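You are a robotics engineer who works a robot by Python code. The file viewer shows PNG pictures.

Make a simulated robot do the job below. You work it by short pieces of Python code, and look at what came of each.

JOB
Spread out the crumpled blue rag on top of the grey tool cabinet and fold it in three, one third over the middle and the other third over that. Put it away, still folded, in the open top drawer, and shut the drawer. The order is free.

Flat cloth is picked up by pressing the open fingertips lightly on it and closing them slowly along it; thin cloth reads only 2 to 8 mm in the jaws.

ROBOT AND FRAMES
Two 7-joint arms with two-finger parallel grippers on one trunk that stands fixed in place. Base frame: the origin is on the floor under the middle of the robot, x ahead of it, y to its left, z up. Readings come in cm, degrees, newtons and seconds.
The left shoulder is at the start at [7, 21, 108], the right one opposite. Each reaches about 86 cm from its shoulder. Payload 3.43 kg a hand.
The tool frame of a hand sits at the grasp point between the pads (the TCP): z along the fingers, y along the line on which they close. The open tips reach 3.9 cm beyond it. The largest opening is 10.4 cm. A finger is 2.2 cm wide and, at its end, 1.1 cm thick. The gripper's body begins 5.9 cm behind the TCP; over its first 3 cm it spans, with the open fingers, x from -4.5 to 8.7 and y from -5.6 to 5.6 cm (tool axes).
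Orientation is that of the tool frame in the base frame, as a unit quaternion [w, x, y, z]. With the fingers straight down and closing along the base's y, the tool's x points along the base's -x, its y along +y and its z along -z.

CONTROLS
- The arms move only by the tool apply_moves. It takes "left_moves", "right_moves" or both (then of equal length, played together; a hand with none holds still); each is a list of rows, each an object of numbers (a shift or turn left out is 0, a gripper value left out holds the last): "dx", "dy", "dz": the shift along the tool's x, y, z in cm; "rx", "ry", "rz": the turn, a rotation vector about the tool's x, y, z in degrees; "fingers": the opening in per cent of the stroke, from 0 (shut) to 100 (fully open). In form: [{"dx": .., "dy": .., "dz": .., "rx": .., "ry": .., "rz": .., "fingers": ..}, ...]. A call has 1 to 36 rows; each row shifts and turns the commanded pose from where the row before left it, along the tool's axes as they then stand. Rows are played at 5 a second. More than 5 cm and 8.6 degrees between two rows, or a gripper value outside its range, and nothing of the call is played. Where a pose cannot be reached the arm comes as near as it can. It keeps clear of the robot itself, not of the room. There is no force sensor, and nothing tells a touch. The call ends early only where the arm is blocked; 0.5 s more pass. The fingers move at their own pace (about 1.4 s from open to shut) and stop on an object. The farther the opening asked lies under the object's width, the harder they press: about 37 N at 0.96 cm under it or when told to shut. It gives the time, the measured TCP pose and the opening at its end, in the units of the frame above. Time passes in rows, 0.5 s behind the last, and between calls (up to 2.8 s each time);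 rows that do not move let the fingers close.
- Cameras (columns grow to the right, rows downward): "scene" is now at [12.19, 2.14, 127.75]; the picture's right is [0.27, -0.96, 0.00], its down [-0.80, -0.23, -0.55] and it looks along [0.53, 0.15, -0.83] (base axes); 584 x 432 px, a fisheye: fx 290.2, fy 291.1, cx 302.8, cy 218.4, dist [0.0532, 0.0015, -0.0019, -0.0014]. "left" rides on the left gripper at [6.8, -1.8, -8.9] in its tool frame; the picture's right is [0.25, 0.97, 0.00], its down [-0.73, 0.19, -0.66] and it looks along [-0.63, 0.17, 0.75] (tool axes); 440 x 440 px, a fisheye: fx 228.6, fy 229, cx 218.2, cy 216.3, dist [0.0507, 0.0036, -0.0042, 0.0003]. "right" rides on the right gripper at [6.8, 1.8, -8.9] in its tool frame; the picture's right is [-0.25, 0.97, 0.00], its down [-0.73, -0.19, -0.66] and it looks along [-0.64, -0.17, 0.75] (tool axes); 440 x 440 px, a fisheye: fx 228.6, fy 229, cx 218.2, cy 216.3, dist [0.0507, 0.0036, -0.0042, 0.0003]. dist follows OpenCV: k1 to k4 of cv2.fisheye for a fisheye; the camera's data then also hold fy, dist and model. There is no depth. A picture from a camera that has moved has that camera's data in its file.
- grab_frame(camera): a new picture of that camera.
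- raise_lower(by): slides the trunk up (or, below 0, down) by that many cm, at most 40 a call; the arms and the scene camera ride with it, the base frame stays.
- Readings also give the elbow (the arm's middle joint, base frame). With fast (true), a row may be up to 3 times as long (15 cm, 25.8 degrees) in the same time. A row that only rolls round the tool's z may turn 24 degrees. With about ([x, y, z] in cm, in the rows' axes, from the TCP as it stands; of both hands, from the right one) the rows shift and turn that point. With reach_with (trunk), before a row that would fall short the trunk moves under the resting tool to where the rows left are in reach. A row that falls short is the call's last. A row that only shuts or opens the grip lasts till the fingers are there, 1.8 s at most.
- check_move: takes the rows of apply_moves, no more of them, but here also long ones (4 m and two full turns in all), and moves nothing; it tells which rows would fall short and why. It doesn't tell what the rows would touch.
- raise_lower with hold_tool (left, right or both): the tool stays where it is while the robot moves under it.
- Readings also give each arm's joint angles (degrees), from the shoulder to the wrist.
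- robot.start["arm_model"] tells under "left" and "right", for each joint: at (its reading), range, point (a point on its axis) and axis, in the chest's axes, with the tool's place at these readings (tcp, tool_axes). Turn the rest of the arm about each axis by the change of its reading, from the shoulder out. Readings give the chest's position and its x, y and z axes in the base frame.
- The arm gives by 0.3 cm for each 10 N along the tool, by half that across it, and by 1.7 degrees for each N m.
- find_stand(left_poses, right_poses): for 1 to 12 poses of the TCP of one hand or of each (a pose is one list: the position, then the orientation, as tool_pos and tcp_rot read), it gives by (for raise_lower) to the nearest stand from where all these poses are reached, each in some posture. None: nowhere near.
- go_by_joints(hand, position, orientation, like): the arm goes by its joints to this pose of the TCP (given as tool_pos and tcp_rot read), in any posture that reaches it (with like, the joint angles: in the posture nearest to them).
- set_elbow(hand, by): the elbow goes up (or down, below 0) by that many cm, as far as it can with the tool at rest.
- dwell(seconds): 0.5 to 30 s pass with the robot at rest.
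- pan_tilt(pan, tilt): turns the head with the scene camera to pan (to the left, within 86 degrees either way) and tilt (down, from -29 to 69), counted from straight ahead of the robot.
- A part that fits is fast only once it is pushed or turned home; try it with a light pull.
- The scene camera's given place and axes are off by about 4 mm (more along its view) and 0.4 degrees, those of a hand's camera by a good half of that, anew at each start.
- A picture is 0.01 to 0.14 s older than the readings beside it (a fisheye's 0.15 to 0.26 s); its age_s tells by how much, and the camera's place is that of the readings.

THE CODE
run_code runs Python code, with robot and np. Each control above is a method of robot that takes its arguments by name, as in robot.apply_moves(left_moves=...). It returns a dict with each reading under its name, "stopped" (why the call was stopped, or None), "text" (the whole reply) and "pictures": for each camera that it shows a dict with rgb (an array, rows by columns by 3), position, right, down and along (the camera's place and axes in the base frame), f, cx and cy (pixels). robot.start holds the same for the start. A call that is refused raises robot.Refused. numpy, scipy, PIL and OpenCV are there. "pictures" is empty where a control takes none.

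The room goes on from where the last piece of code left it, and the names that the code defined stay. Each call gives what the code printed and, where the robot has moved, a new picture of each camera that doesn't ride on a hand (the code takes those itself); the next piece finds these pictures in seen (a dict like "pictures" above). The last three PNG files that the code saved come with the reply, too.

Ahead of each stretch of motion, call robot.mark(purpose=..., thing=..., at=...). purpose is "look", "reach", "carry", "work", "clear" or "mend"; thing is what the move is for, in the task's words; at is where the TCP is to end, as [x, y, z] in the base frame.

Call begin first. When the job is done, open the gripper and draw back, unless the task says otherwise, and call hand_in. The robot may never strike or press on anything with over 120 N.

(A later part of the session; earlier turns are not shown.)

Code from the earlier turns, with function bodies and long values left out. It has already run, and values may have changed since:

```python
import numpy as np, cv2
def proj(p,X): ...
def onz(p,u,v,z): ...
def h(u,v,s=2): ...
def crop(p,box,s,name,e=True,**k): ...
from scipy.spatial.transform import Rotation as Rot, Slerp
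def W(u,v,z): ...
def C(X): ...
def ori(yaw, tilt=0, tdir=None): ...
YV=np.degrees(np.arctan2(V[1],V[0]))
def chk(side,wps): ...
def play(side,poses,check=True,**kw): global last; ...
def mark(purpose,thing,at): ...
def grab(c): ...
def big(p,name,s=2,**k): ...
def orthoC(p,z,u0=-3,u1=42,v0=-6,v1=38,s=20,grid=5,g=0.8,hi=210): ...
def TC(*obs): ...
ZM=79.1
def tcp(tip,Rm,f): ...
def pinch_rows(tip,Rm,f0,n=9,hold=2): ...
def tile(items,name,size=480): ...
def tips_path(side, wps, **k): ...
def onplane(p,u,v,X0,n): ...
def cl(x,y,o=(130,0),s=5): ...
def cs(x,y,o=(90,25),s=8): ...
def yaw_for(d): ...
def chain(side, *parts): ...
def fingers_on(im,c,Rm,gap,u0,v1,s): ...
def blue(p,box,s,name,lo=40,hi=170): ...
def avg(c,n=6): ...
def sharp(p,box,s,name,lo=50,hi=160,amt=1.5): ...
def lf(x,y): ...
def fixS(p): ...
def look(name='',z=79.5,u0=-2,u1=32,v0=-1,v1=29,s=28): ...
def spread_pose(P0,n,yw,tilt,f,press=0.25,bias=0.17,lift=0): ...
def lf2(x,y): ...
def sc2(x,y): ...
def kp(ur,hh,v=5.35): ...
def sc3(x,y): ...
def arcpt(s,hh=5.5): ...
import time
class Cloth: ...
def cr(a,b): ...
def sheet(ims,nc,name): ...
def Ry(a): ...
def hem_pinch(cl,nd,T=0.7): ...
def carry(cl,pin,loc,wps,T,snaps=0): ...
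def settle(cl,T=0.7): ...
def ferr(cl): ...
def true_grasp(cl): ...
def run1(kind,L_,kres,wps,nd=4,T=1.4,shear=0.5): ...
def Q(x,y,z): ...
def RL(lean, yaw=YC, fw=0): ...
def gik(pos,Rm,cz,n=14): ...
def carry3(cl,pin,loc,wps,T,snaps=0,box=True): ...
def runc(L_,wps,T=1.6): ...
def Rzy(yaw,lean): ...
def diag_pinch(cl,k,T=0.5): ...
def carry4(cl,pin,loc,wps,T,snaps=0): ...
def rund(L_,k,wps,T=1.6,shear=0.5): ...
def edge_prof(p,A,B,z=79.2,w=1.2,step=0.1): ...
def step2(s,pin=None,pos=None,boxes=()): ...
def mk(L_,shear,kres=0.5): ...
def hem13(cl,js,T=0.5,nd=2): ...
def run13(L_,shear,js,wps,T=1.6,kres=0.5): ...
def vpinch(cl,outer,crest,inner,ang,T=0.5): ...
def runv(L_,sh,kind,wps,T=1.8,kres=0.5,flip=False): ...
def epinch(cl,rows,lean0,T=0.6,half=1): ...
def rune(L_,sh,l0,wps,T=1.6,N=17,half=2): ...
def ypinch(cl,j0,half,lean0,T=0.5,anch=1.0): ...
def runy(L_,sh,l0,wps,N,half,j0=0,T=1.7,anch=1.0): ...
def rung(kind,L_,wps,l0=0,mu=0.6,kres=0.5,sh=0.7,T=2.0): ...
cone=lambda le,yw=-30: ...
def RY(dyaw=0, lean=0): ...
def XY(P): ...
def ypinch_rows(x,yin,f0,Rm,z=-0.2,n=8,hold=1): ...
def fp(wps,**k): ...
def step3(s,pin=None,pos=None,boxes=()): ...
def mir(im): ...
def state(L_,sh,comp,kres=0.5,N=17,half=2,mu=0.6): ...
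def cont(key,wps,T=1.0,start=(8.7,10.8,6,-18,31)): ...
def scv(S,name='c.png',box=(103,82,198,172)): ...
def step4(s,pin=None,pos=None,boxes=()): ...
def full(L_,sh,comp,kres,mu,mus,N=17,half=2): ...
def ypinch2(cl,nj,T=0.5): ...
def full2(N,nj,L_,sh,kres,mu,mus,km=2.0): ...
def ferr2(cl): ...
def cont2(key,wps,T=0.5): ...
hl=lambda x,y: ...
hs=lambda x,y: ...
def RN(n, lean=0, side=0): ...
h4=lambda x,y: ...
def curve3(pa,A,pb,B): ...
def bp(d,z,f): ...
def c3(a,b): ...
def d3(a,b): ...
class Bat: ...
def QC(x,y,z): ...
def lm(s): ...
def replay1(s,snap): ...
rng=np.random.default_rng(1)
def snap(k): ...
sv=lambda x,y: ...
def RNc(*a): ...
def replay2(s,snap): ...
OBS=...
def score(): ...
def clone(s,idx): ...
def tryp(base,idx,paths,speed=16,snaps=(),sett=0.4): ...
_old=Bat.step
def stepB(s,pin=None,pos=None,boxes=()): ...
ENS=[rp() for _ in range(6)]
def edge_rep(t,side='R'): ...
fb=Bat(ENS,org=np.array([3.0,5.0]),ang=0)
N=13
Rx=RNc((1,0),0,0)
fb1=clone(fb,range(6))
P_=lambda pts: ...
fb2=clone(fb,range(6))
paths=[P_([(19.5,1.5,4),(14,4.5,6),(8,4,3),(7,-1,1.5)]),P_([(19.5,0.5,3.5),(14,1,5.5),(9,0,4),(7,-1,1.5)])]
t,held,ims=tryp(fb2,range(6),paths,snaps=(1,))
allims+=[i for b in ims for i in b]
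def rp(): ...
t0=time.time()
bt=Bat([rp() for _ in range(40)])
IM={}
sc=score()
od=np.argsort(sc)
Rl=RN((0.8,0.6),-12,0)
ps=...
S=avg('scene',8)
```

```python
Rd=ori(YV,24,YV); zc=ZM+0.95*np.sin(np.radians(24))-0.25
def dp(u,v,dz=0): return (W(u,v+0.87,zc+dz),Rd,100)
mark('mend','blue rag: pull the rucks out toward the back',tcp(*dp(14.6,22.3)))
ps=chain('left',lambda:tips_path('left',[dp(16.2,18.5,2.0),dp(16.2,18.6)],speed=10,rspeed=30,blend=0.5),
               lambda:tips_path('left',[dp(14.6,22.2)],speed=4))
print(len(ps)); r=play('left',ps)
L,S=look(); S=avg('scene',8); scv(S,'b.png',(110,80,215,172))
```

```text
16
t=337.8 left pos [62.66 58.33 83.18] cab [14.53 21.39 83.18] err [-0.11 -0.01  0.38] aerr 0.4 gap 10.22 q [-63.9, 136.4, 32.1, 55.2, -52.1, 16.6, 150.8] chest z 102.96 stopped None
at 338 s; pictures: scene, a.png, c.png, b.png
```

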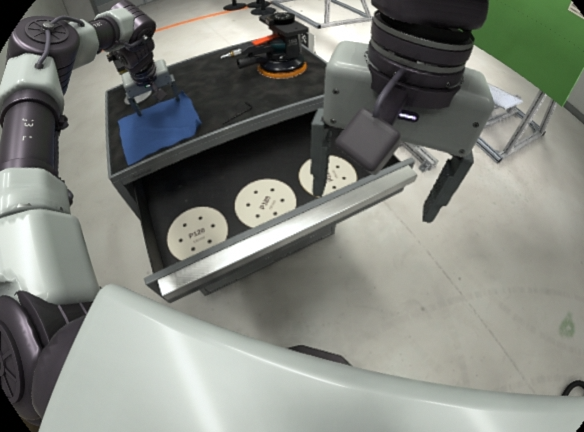

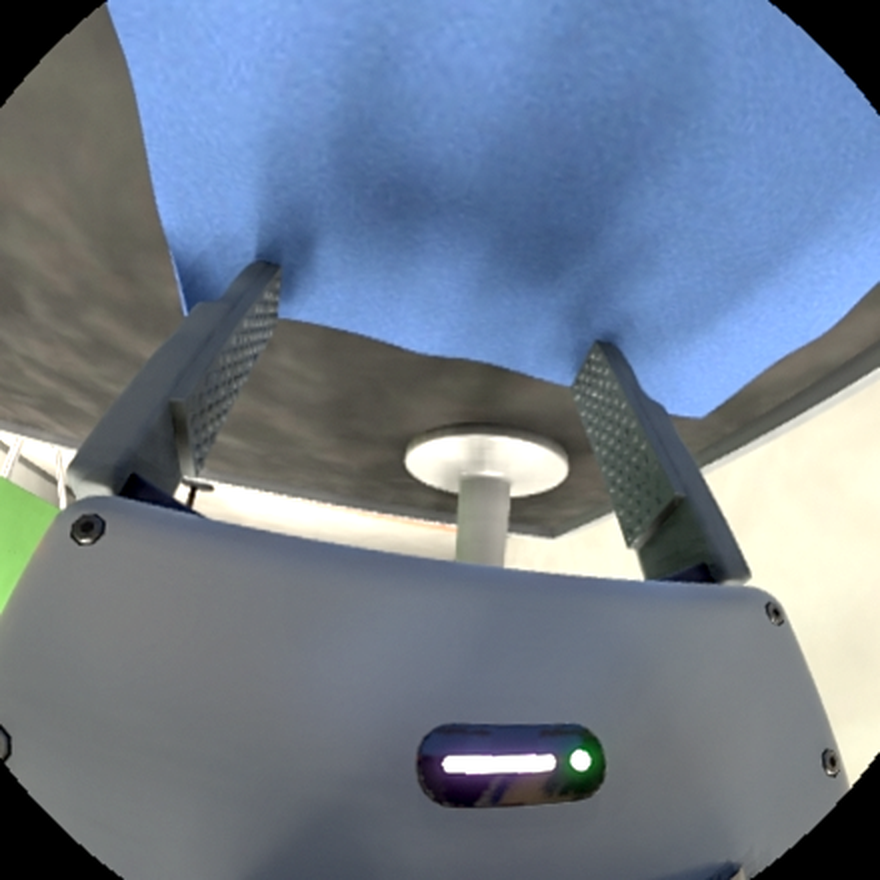

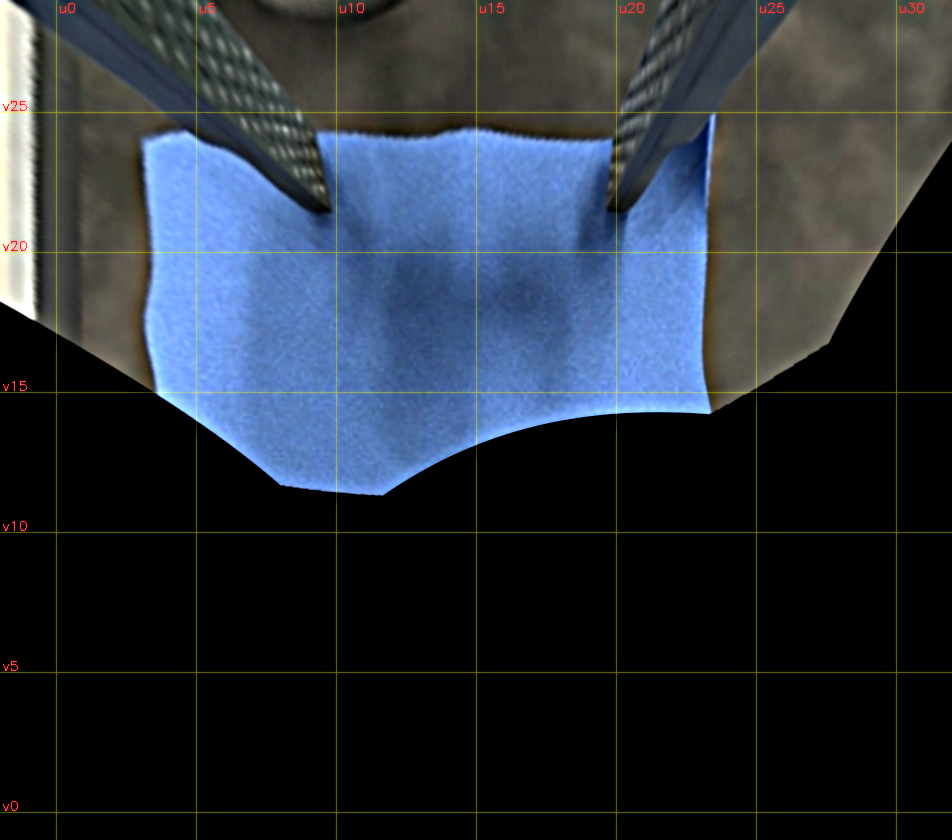

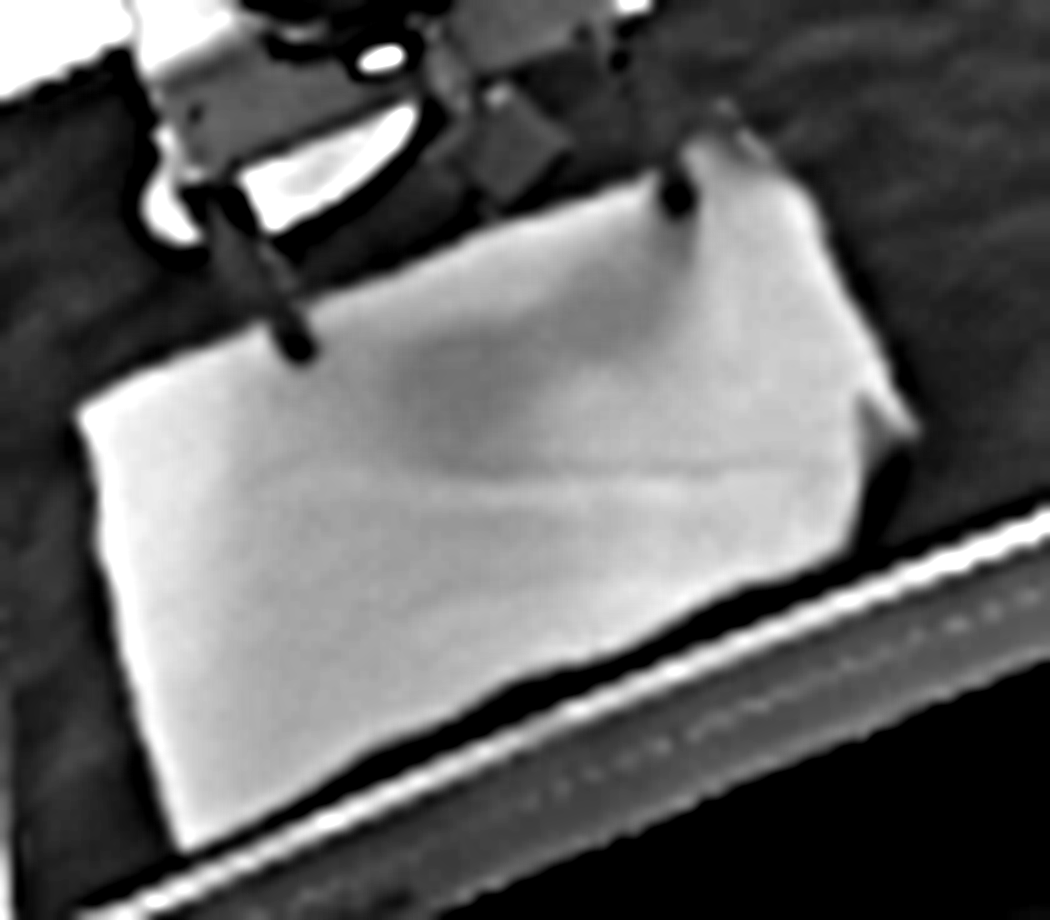

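```python
Rv=RN((0,1),0,14)
mark('reach','blue rag: middle of the right edge',tcp(W(23.3,13.5,ZM),Rv,60))
ps=tips_path('left',[dp(14.8,21.6,2.5),(W(21,13.5,ZM+8),Rv,62)],speed=10,rspeed=38,blend=0.8)
print(len(ps)); r=play('left',ps)
L,S=look(); S=avg('scene',8); scv(S,'b.png',(110,80,215,172))
```

```text
16
t=341.2 left pos [60.94 48.7  90.57] cab [20.22 13.44 90.57] err [-0.04 -0.05  0.31] aerr 0.4 gap 6.45 q [-51.4, 143.4, 12.6, 57.0, -36.9, 57.6, 77.1] chest z 102.98 stopped None
at 341 s; pictures: scene, a.png, c.png, b.png
```

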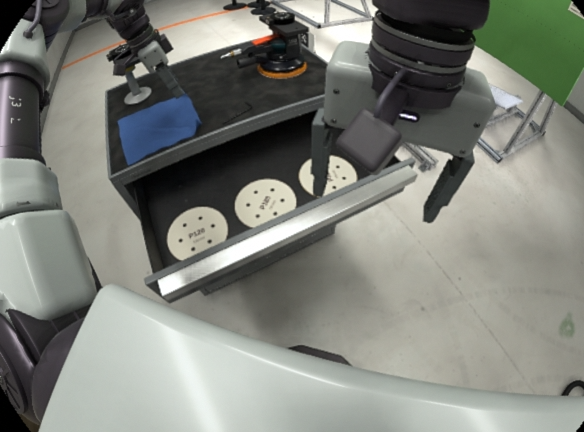

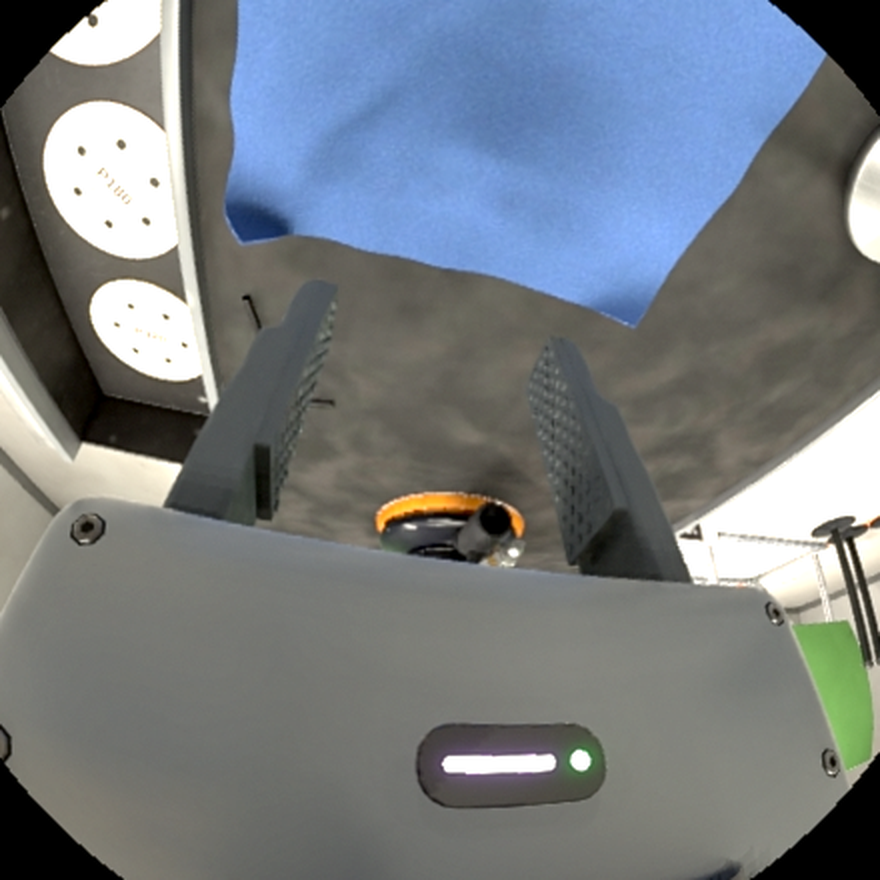

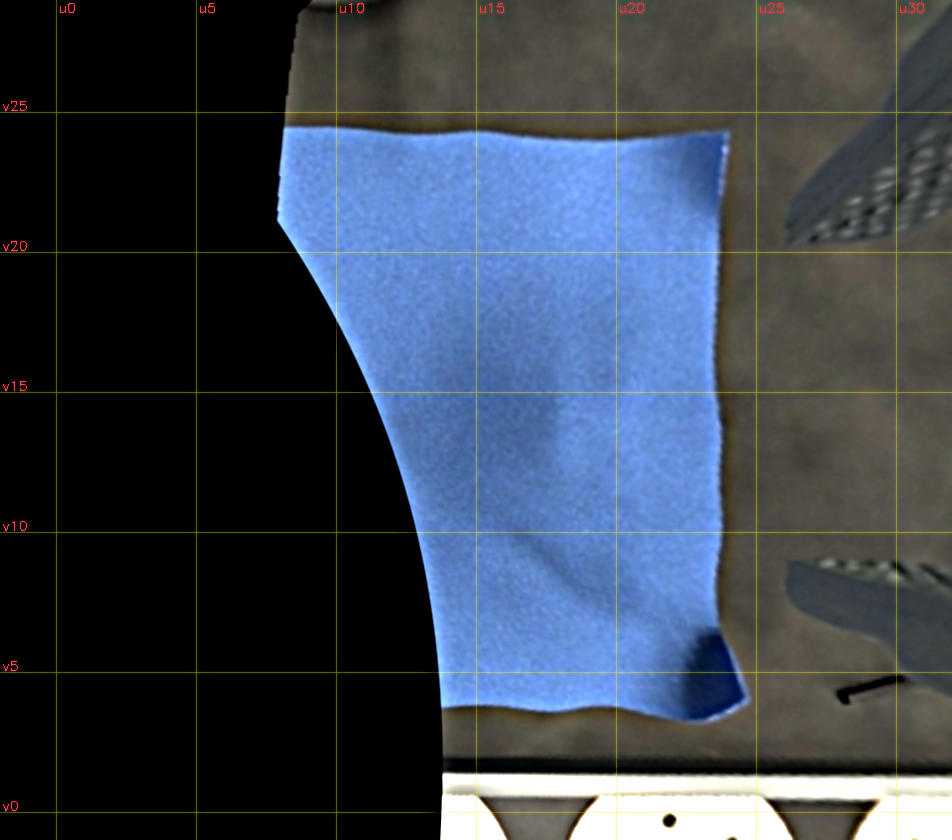

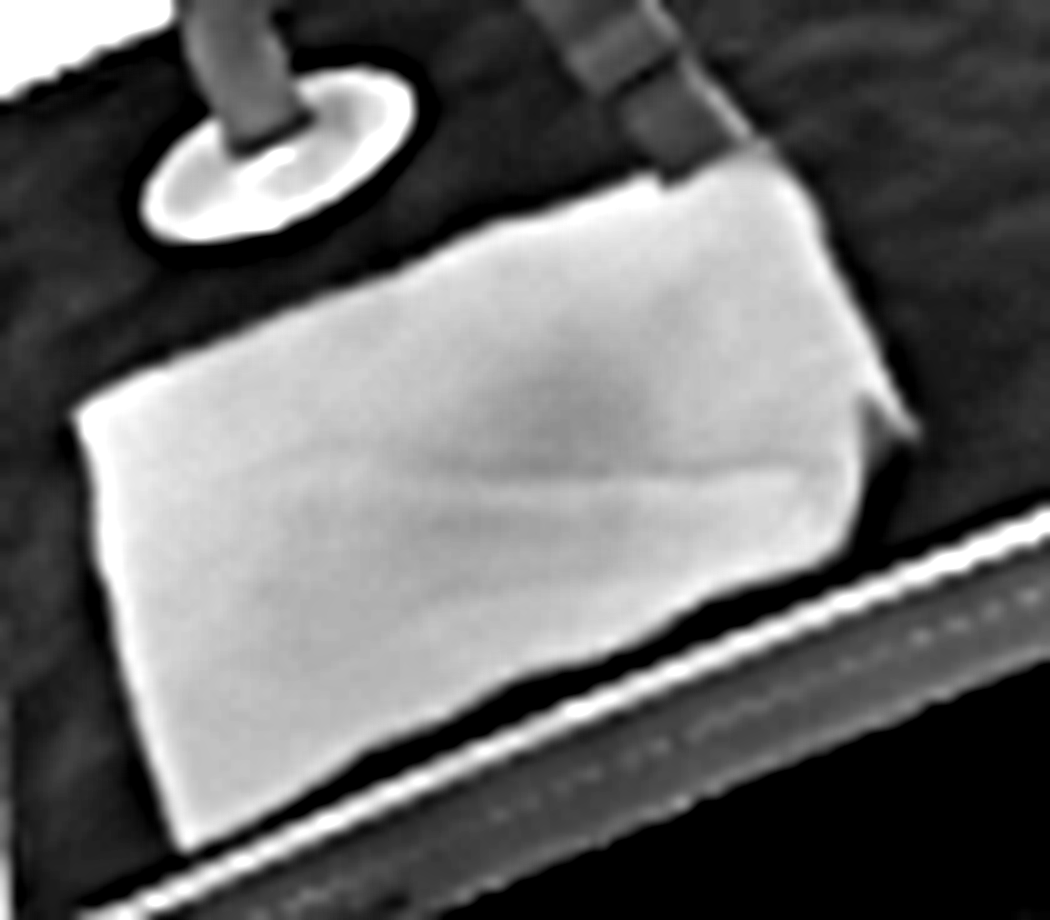

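```python
for px in ((330,238),(380,254),(440,267),(500,279)): print(C(onz(L,*h(*px),79.2)).round(2))
Rv=RN((0,1),0,14); zc=ZM+0.95*np.sin(np.radians(14))-0.25; cu,cv=24.1,13.75
ps=chain('left',lambda:tips_path('left',[(W(cu,cv,zc+1.6),Rv,62),(W(cu,cv,zc),Rv,62)],speed=8,blend=0.4))
for f in (57,52,47,43,43): ps.append((tcp(W(cu,cv,zc),Rv,f),Rv,f))
r=play('left',ps)
L,S=look(); S=avg('scene',8); scv(S,'b.png',(110,80,215,172))
```

```text
[23.69  8.32 79.2 ]
[24.01 10.76 79.2 ]
[23.95 13.66 79.2 ]
[23.75 16.6  79.2 ]
t=363.4 left pos [63.22 46.58 82.26] cab [23.33 13.59 82.26] err [-0.15 -0.07  0.33] aerr 0.8 gap 4.45 q [-62.9, 142.9, 19.4, 55.5, -31.9, 50.4, 80.7] chest z 102.98 stopped None
at 363 s; pictures: scene, a.png, c.png, b.png
```

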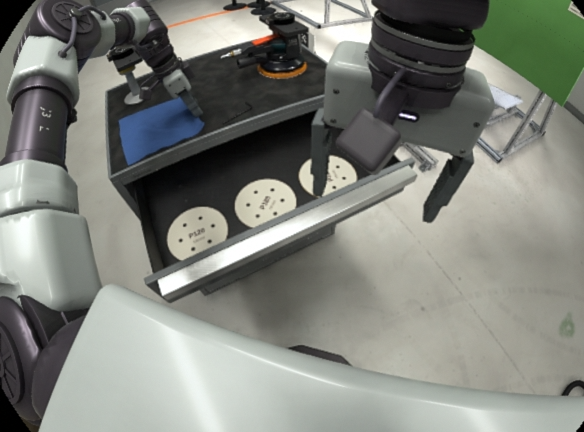

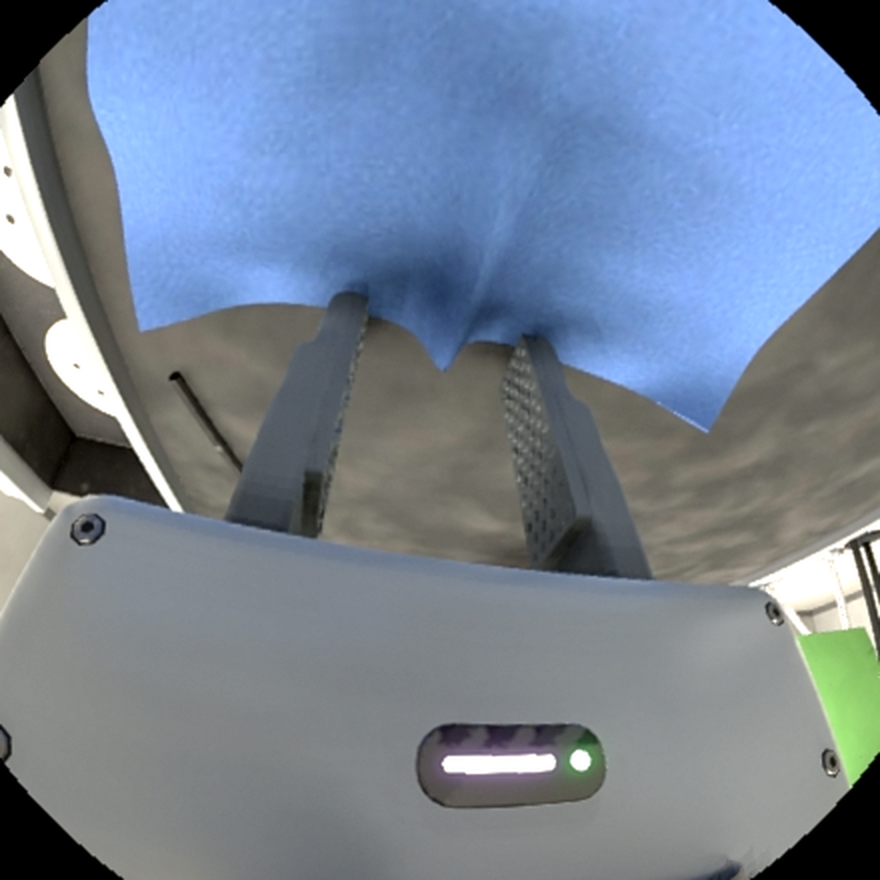

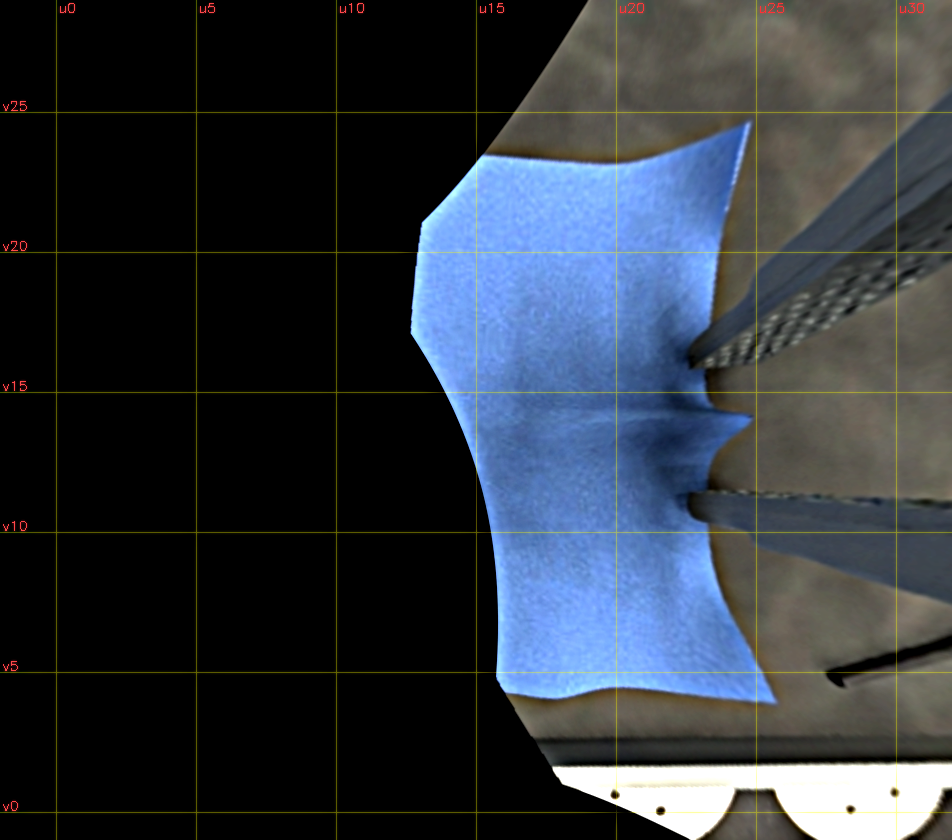

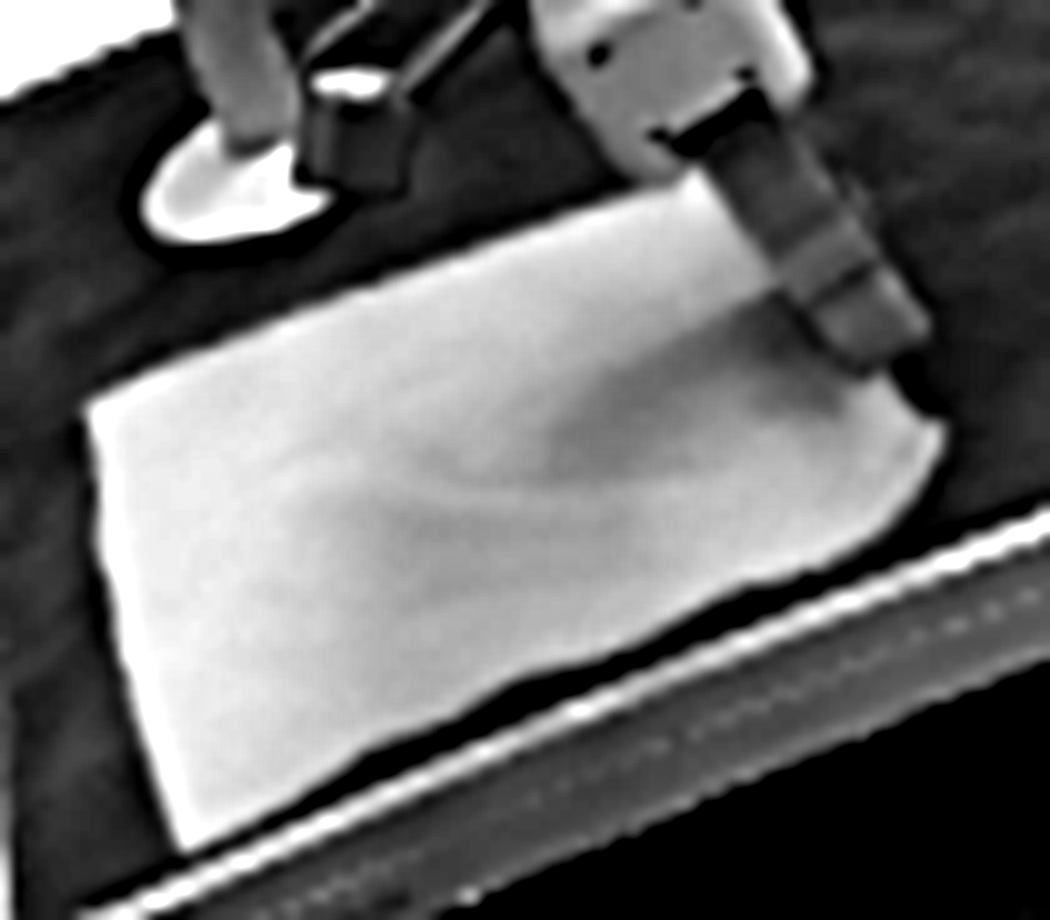

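```python
Lt=L
def RU(tilt=22,lean=0):
    # closing along u, fingertips lean toward the back; lean>0: body leans to the right
    return Rot.from_rotvec((W(0,1,0)-W(0,0,0))*np.radians(lean)).as_matrix()@ori(YV,tilt,YV)
for tl,le in ((18,0),(22,0),(26,6),(28,10)): print(tl,le,chk('left',[(tcp(W(23,14,ZM+3),Rv,43),Rv),(tcp(W(23,14.3,ZM+3.5),RU(tl,le),25),RU(tl,le)),(tcp(W(23.3,14.3,ZM+0.6),RU(tl,le),25),RU(tl,le))])[:130])
```

```text
18 0 every row is in reach
22 0 every row is in reach
26 6 every row is in reach
28 10 every row is in reach
at 363 s; pictures: scene
```

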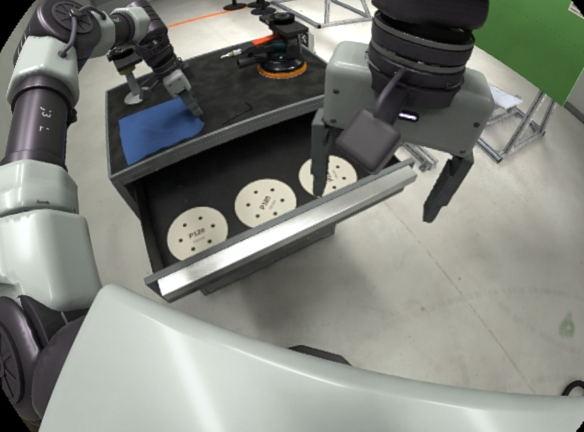

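```python
for tl,le in ((24,8),(24,12),(26,12),(28,15),(28,20)): print(tl,le,chk('left',[(tcp(W(23,14,ZM+3),Rv,43),Rv),(tcp(W(23.3,14.3,ZM+3.5),RU(tl,le),25),RU(tl,le)),(tcp(W(23.6,14.3,ZM+0.6),RU(tl,le),25),RU(tl,le))])[:130])
Ru=RU(26,8)
ps=tips_path('left',[(W(cu,cv,zc+2.6),Rv,43),(W(23.2,13.6,ZM+4.0),Ru,24)],speed=6,rspeed=38,blend=0.5)
print(len(ps)); r=play('left',ps)
L,S=look(); crop(L,(140,60,300,200),6,'b.png',lo=10,hi=170,g=0.9)
```

```text
24 8 every row is in reach
24 12 left hand would fall short: row 3 (row 3: joint 1, 2 at its end (1 is at the shoulder); short by 2.0 cm and 1.0 degrees; another p
26 12 left hand would fall short: row 3 (row 3: joint 1, 2 at its end (1 is at the shoulder); short by 1.9 cm and 0.0 degrees; another p
28 15 left hand would fall short: row 3 (row 3: joint 1, 2 at its end (1 is at the shoulder); short by 2.6 cm and 3.0 degrees; another p
28 20 left hand would fall short: row 2, 3 (row 2: joint 1, 2 at its end (1 is at the shoulder); short by 0.4 cm and 11.0 degrees; anoth
17
t=367.5 left pos [62.55 45.67 85.6 ] cab [23.52 12.48 85.6 ] err [0.01 0.02 0.17] aerr 0.6 gap 2.5 q [-59.9, 145.2, 39.3, 73.5, -67.2, 5.1, 166.9] chest z 103.02 stopped None
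at 368 s; pictures: scene, a.png, c.png, b.png
```

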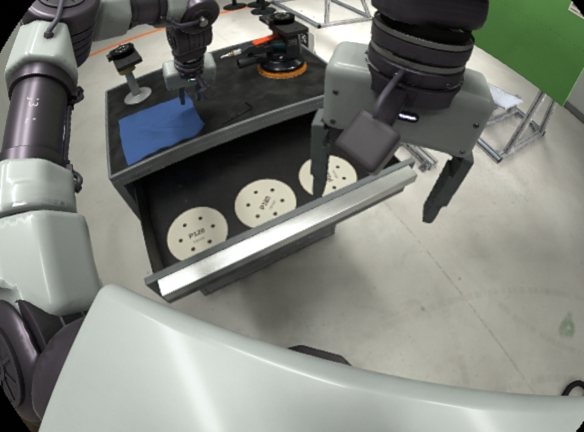

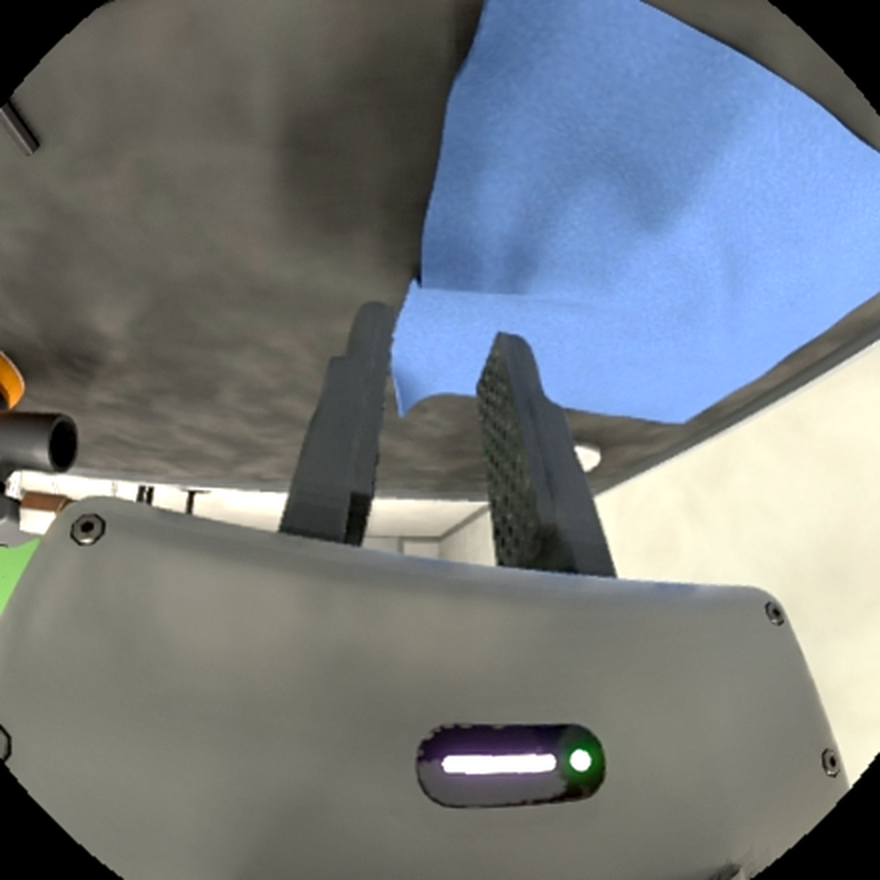

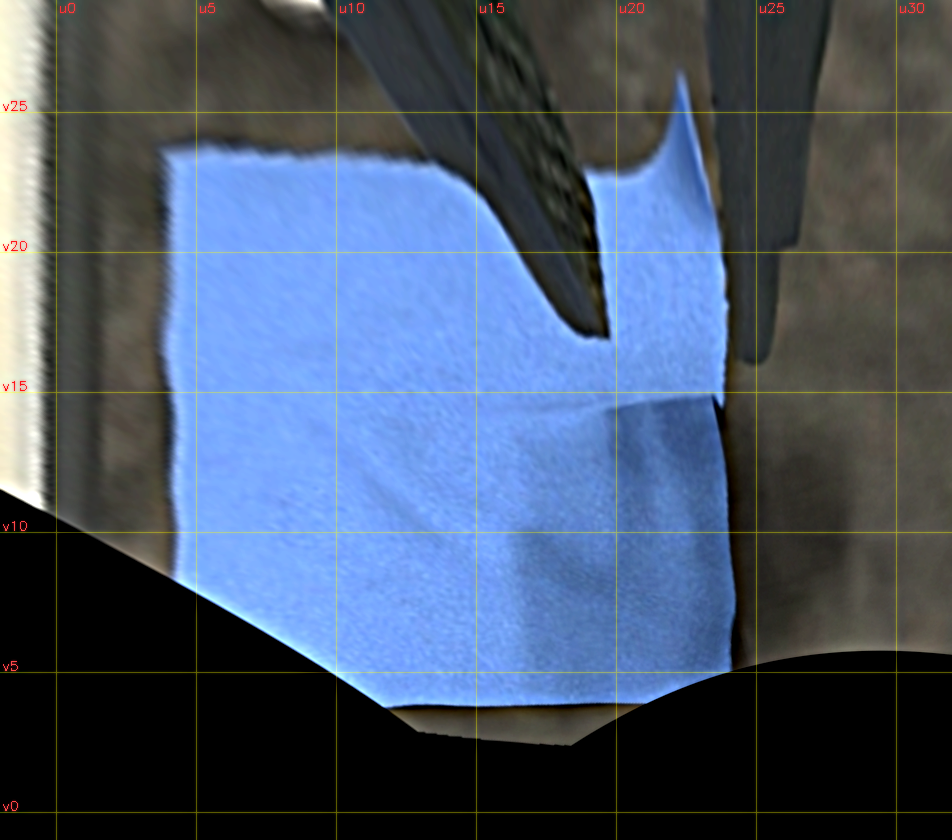

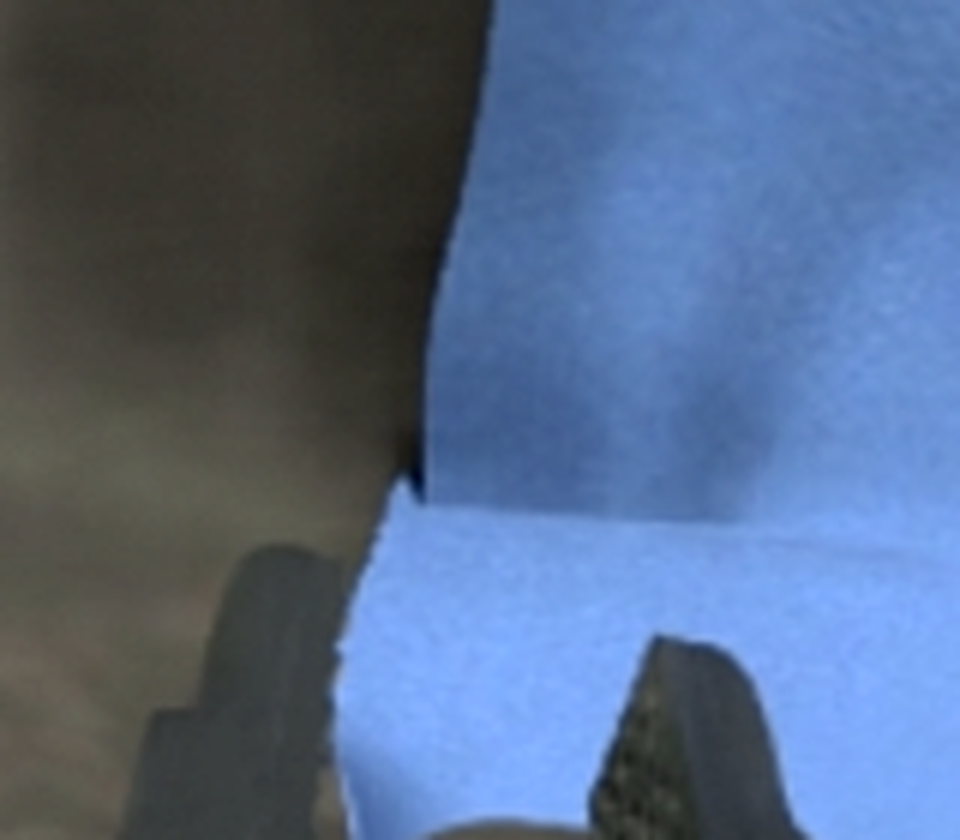

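```python
ap=(140+426.5/6-.5,60+503/6-.5)
print(TC((Lt,*h(444,371)),(L,*ap)))
for z in (80,80.4,80.8): print(z,C(onz(L,*ap,z)).round(2))
print('foot',C(onz(L,140+403/6-.5,60+478/6-.5,79.2)).round(2),'near',C(onz(L,140+440/6-.5,60+270/6-.5,79.2)).round(2))
S=avg('scene',6); scv(S,'b.png',(170,95,220,140))
for z in (79.6,80,80.4,80.8): q=proj(fixS(S),onz(L,*ap,z)); print(z,((q+.5-[170,95])*10).round(0))
```

```text
(array([23.66, 13.83, 80.51]), [0.1, 0.1])
80 [23.51 14.28 80.  ]
80.4 [23.6  13.81 80.4 ]
80.8 [23.7  13.35 80.8 ]
foot [23.69 14.81 79.2 ] near [23.94 11.54 79.2 ]
79.6 [240. 131.]
80 [243. 126.]
80.4 [247. 121.]
80.8 [250. 116.]
at 368 s; pictures: b.png
```

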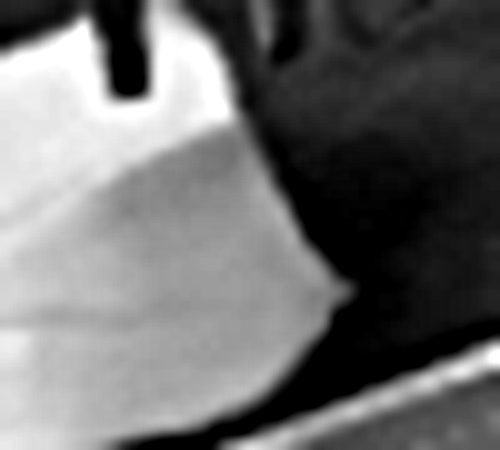

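```python
Ru=RU(26,8); yo=Ru[:,1]*np.sign(Ru[:,1]@(W(1,0,0)-W(0,0,0)))
def op(u,z,f,v=14.15): t_=W(u,v,ZM+z)-yo*10.39*f/200; return (t_,Ru,f)
ps=chain('left',lambda:tips_path('left',[op(24.35,2.0,36),op(24.3,0.42,36)],speed=5))
for u_,f in ((23.9,36),(23.45,35),(23.3,28),(23.15,21),(23.0,14),(22.85,7),(22.75,0),(22.75,0)):
    t_,R_,f=op(u_,0.42,f); ps.append((tcp(t_,R_,f),R_,f))
print(len(ps)); r=play('left',ps)
L=grab('left'); big(L,'a.png',hi=170); crop(L,(150,90,300,220),6,'b.png',lo=10,hi=170,g=0.9)
```

```text
14
t=370.4 left pos [62.57 46.34 81.89] cab [23.05 12.96 81.89] err [-0.14 -0.17  0.41] aerr 0.5 gap 0.29 q [-64.1, 144.6, 38.7, 72.8, -63.7, 2.6, 167.6] chest z 103.04 stopped None
at 370 s; pictures: scene, a.png, b.png
```

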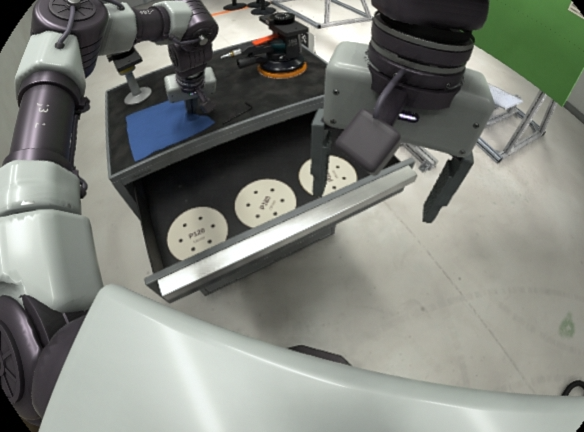

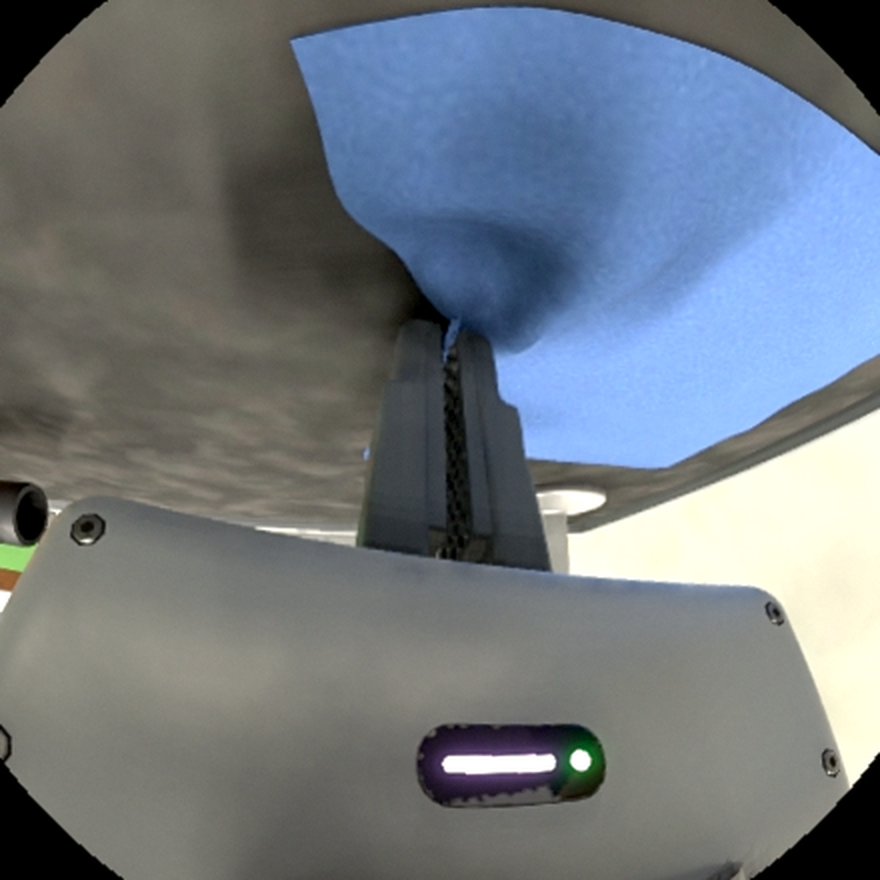

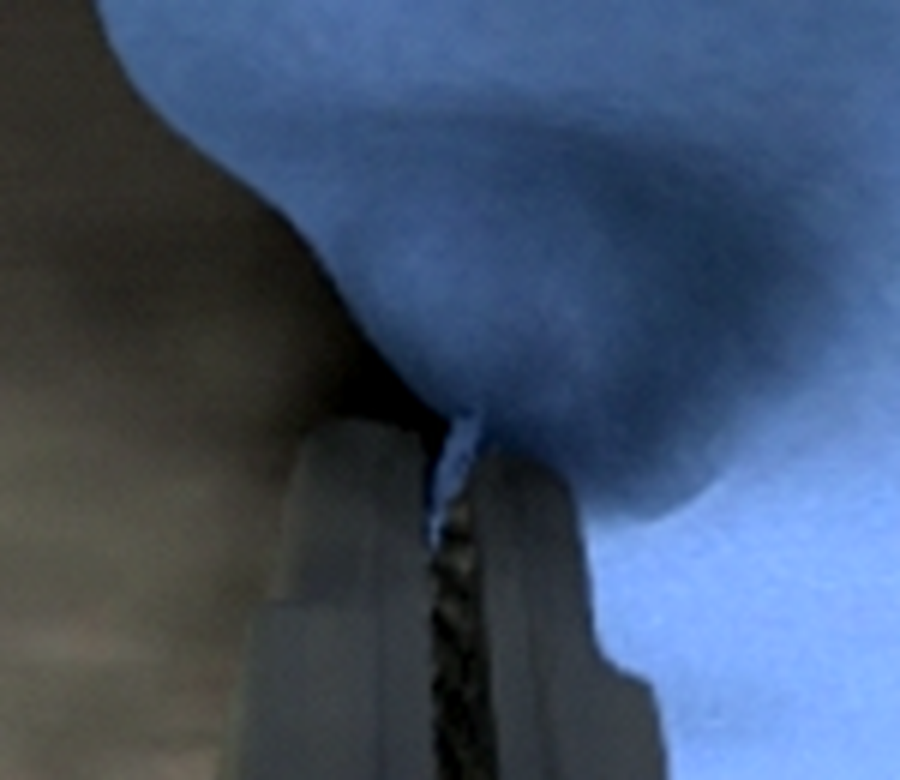

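```python
S=avg('scene',4); scv(S,'b.png',(115,85,225,172)); orthoC(fixS(S),79.2,u0=-2,u1=32,v0=-1,v1=29,s=28,hi=150,g=1).save('c.png'); orthoC(L,79.2,u0=-2,u1=32,v0=-1,v1=29,s=28,hi=170,g=1).save('a.png')
print(chk('left',[(tcp(W(25,14.1,ZM+2.0),RU(22,0),0),RU(22,0)),(tcp(W(26,14.1,ZM+2.2),RU(22,-5),0),RU(22,-5))])[:200])
```

```text
every row is in reach
at 371 s; pictures: scene, b.png, c.png, a.png
```

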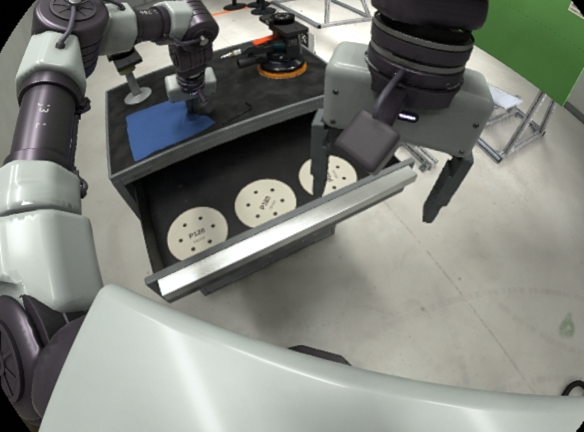

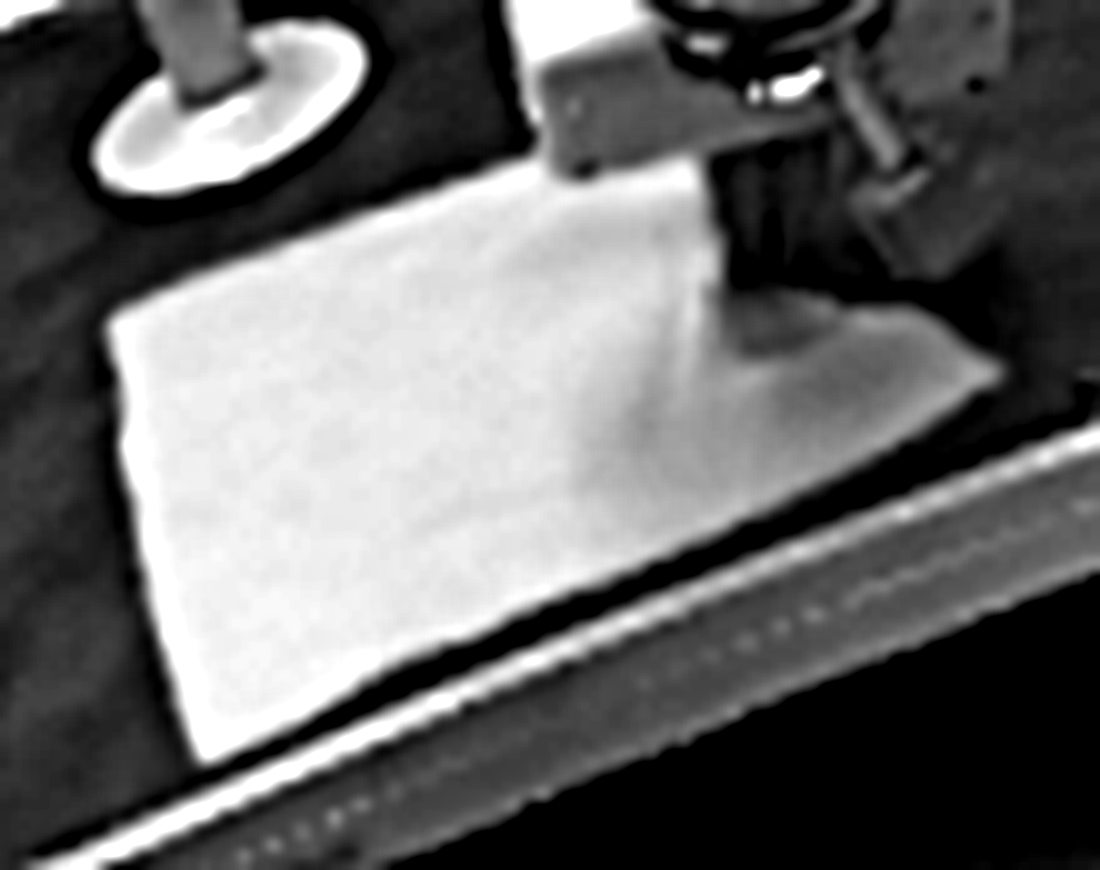

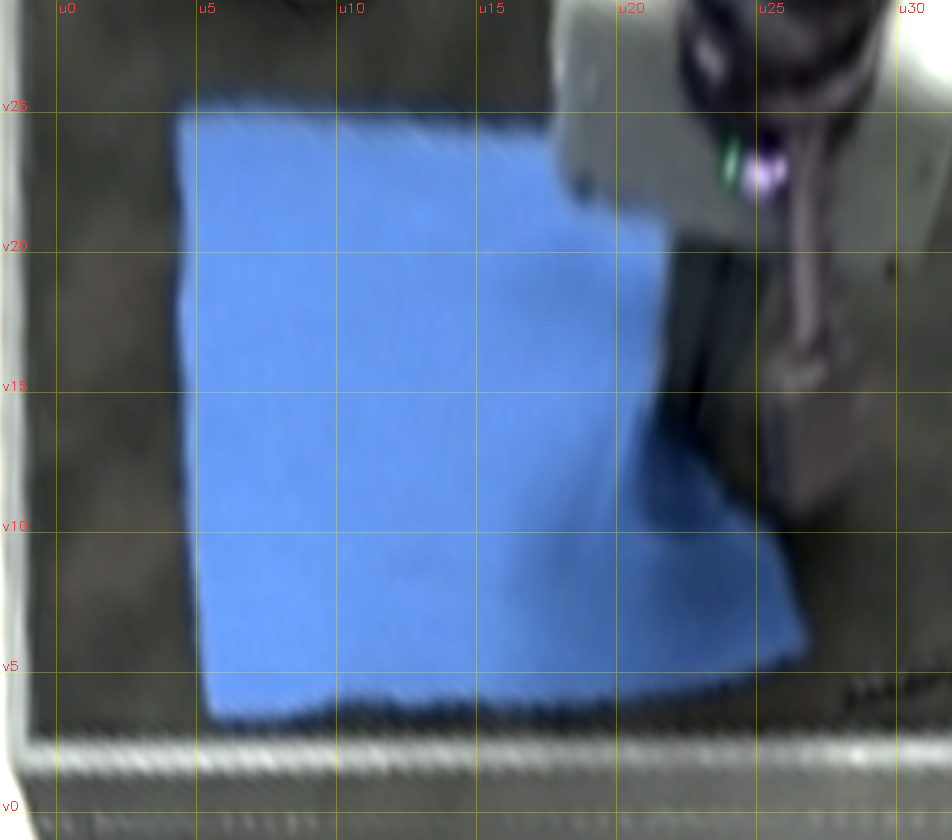

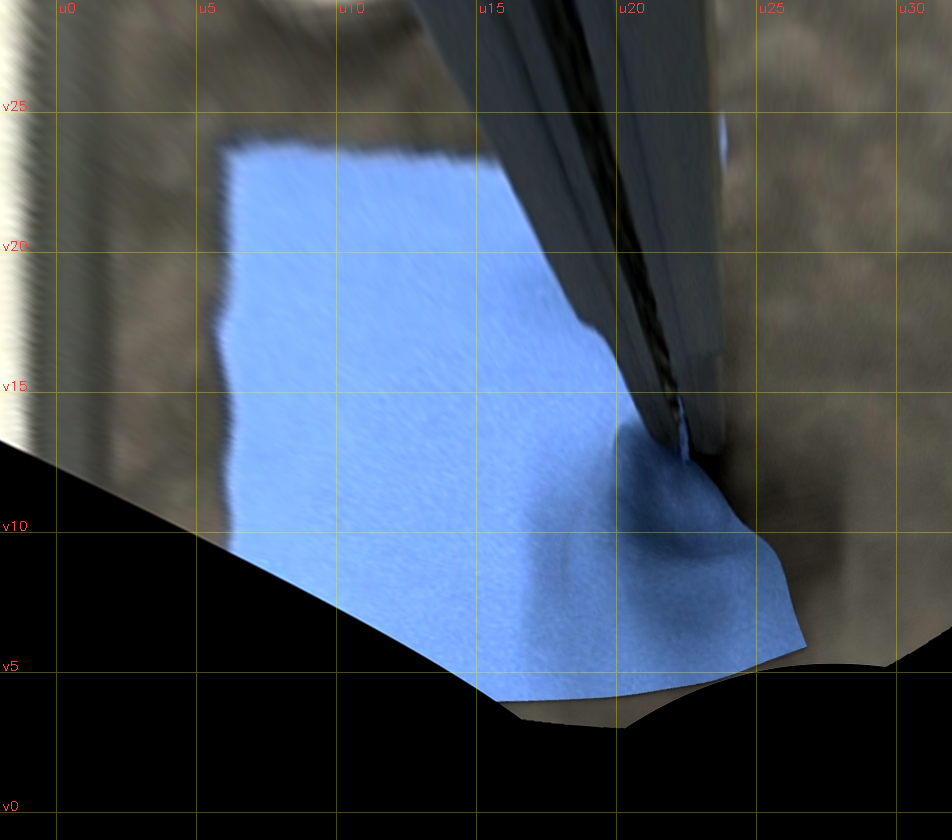

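```python
mark('work','blue rag: fold the right third over the middle',tcp(W(13,14.1,ZM+1.2),RU(15,-30),0))
r=play('left',tips_path('left',[(W(22.6,14.1,ZM+2.6),RU(24,-14),0)],speed=4,rspeed=22))
L=grab('left'); big(L,'a.png',hi=170); crop(L,(150,90,300,220),6,'b.png',lo=10,hi=170,g=0.9)
S=avg('scene',3); scv(S,'c.png',(115,85,225,172))
```

```text
t=372.9 left pos [61.95 47.17 83.73] cab [22.02 13.09 83.73] err [-0.14 -0.01  0.07] aerr 0.4 gap 0.29 q [-58.0, 126.9, 43.9, 83.5, -51.9, 1.0, 167.3] chest z 102.97 stopped None
at 373 s; pictures: scene, a.png, b.png, c.png
```

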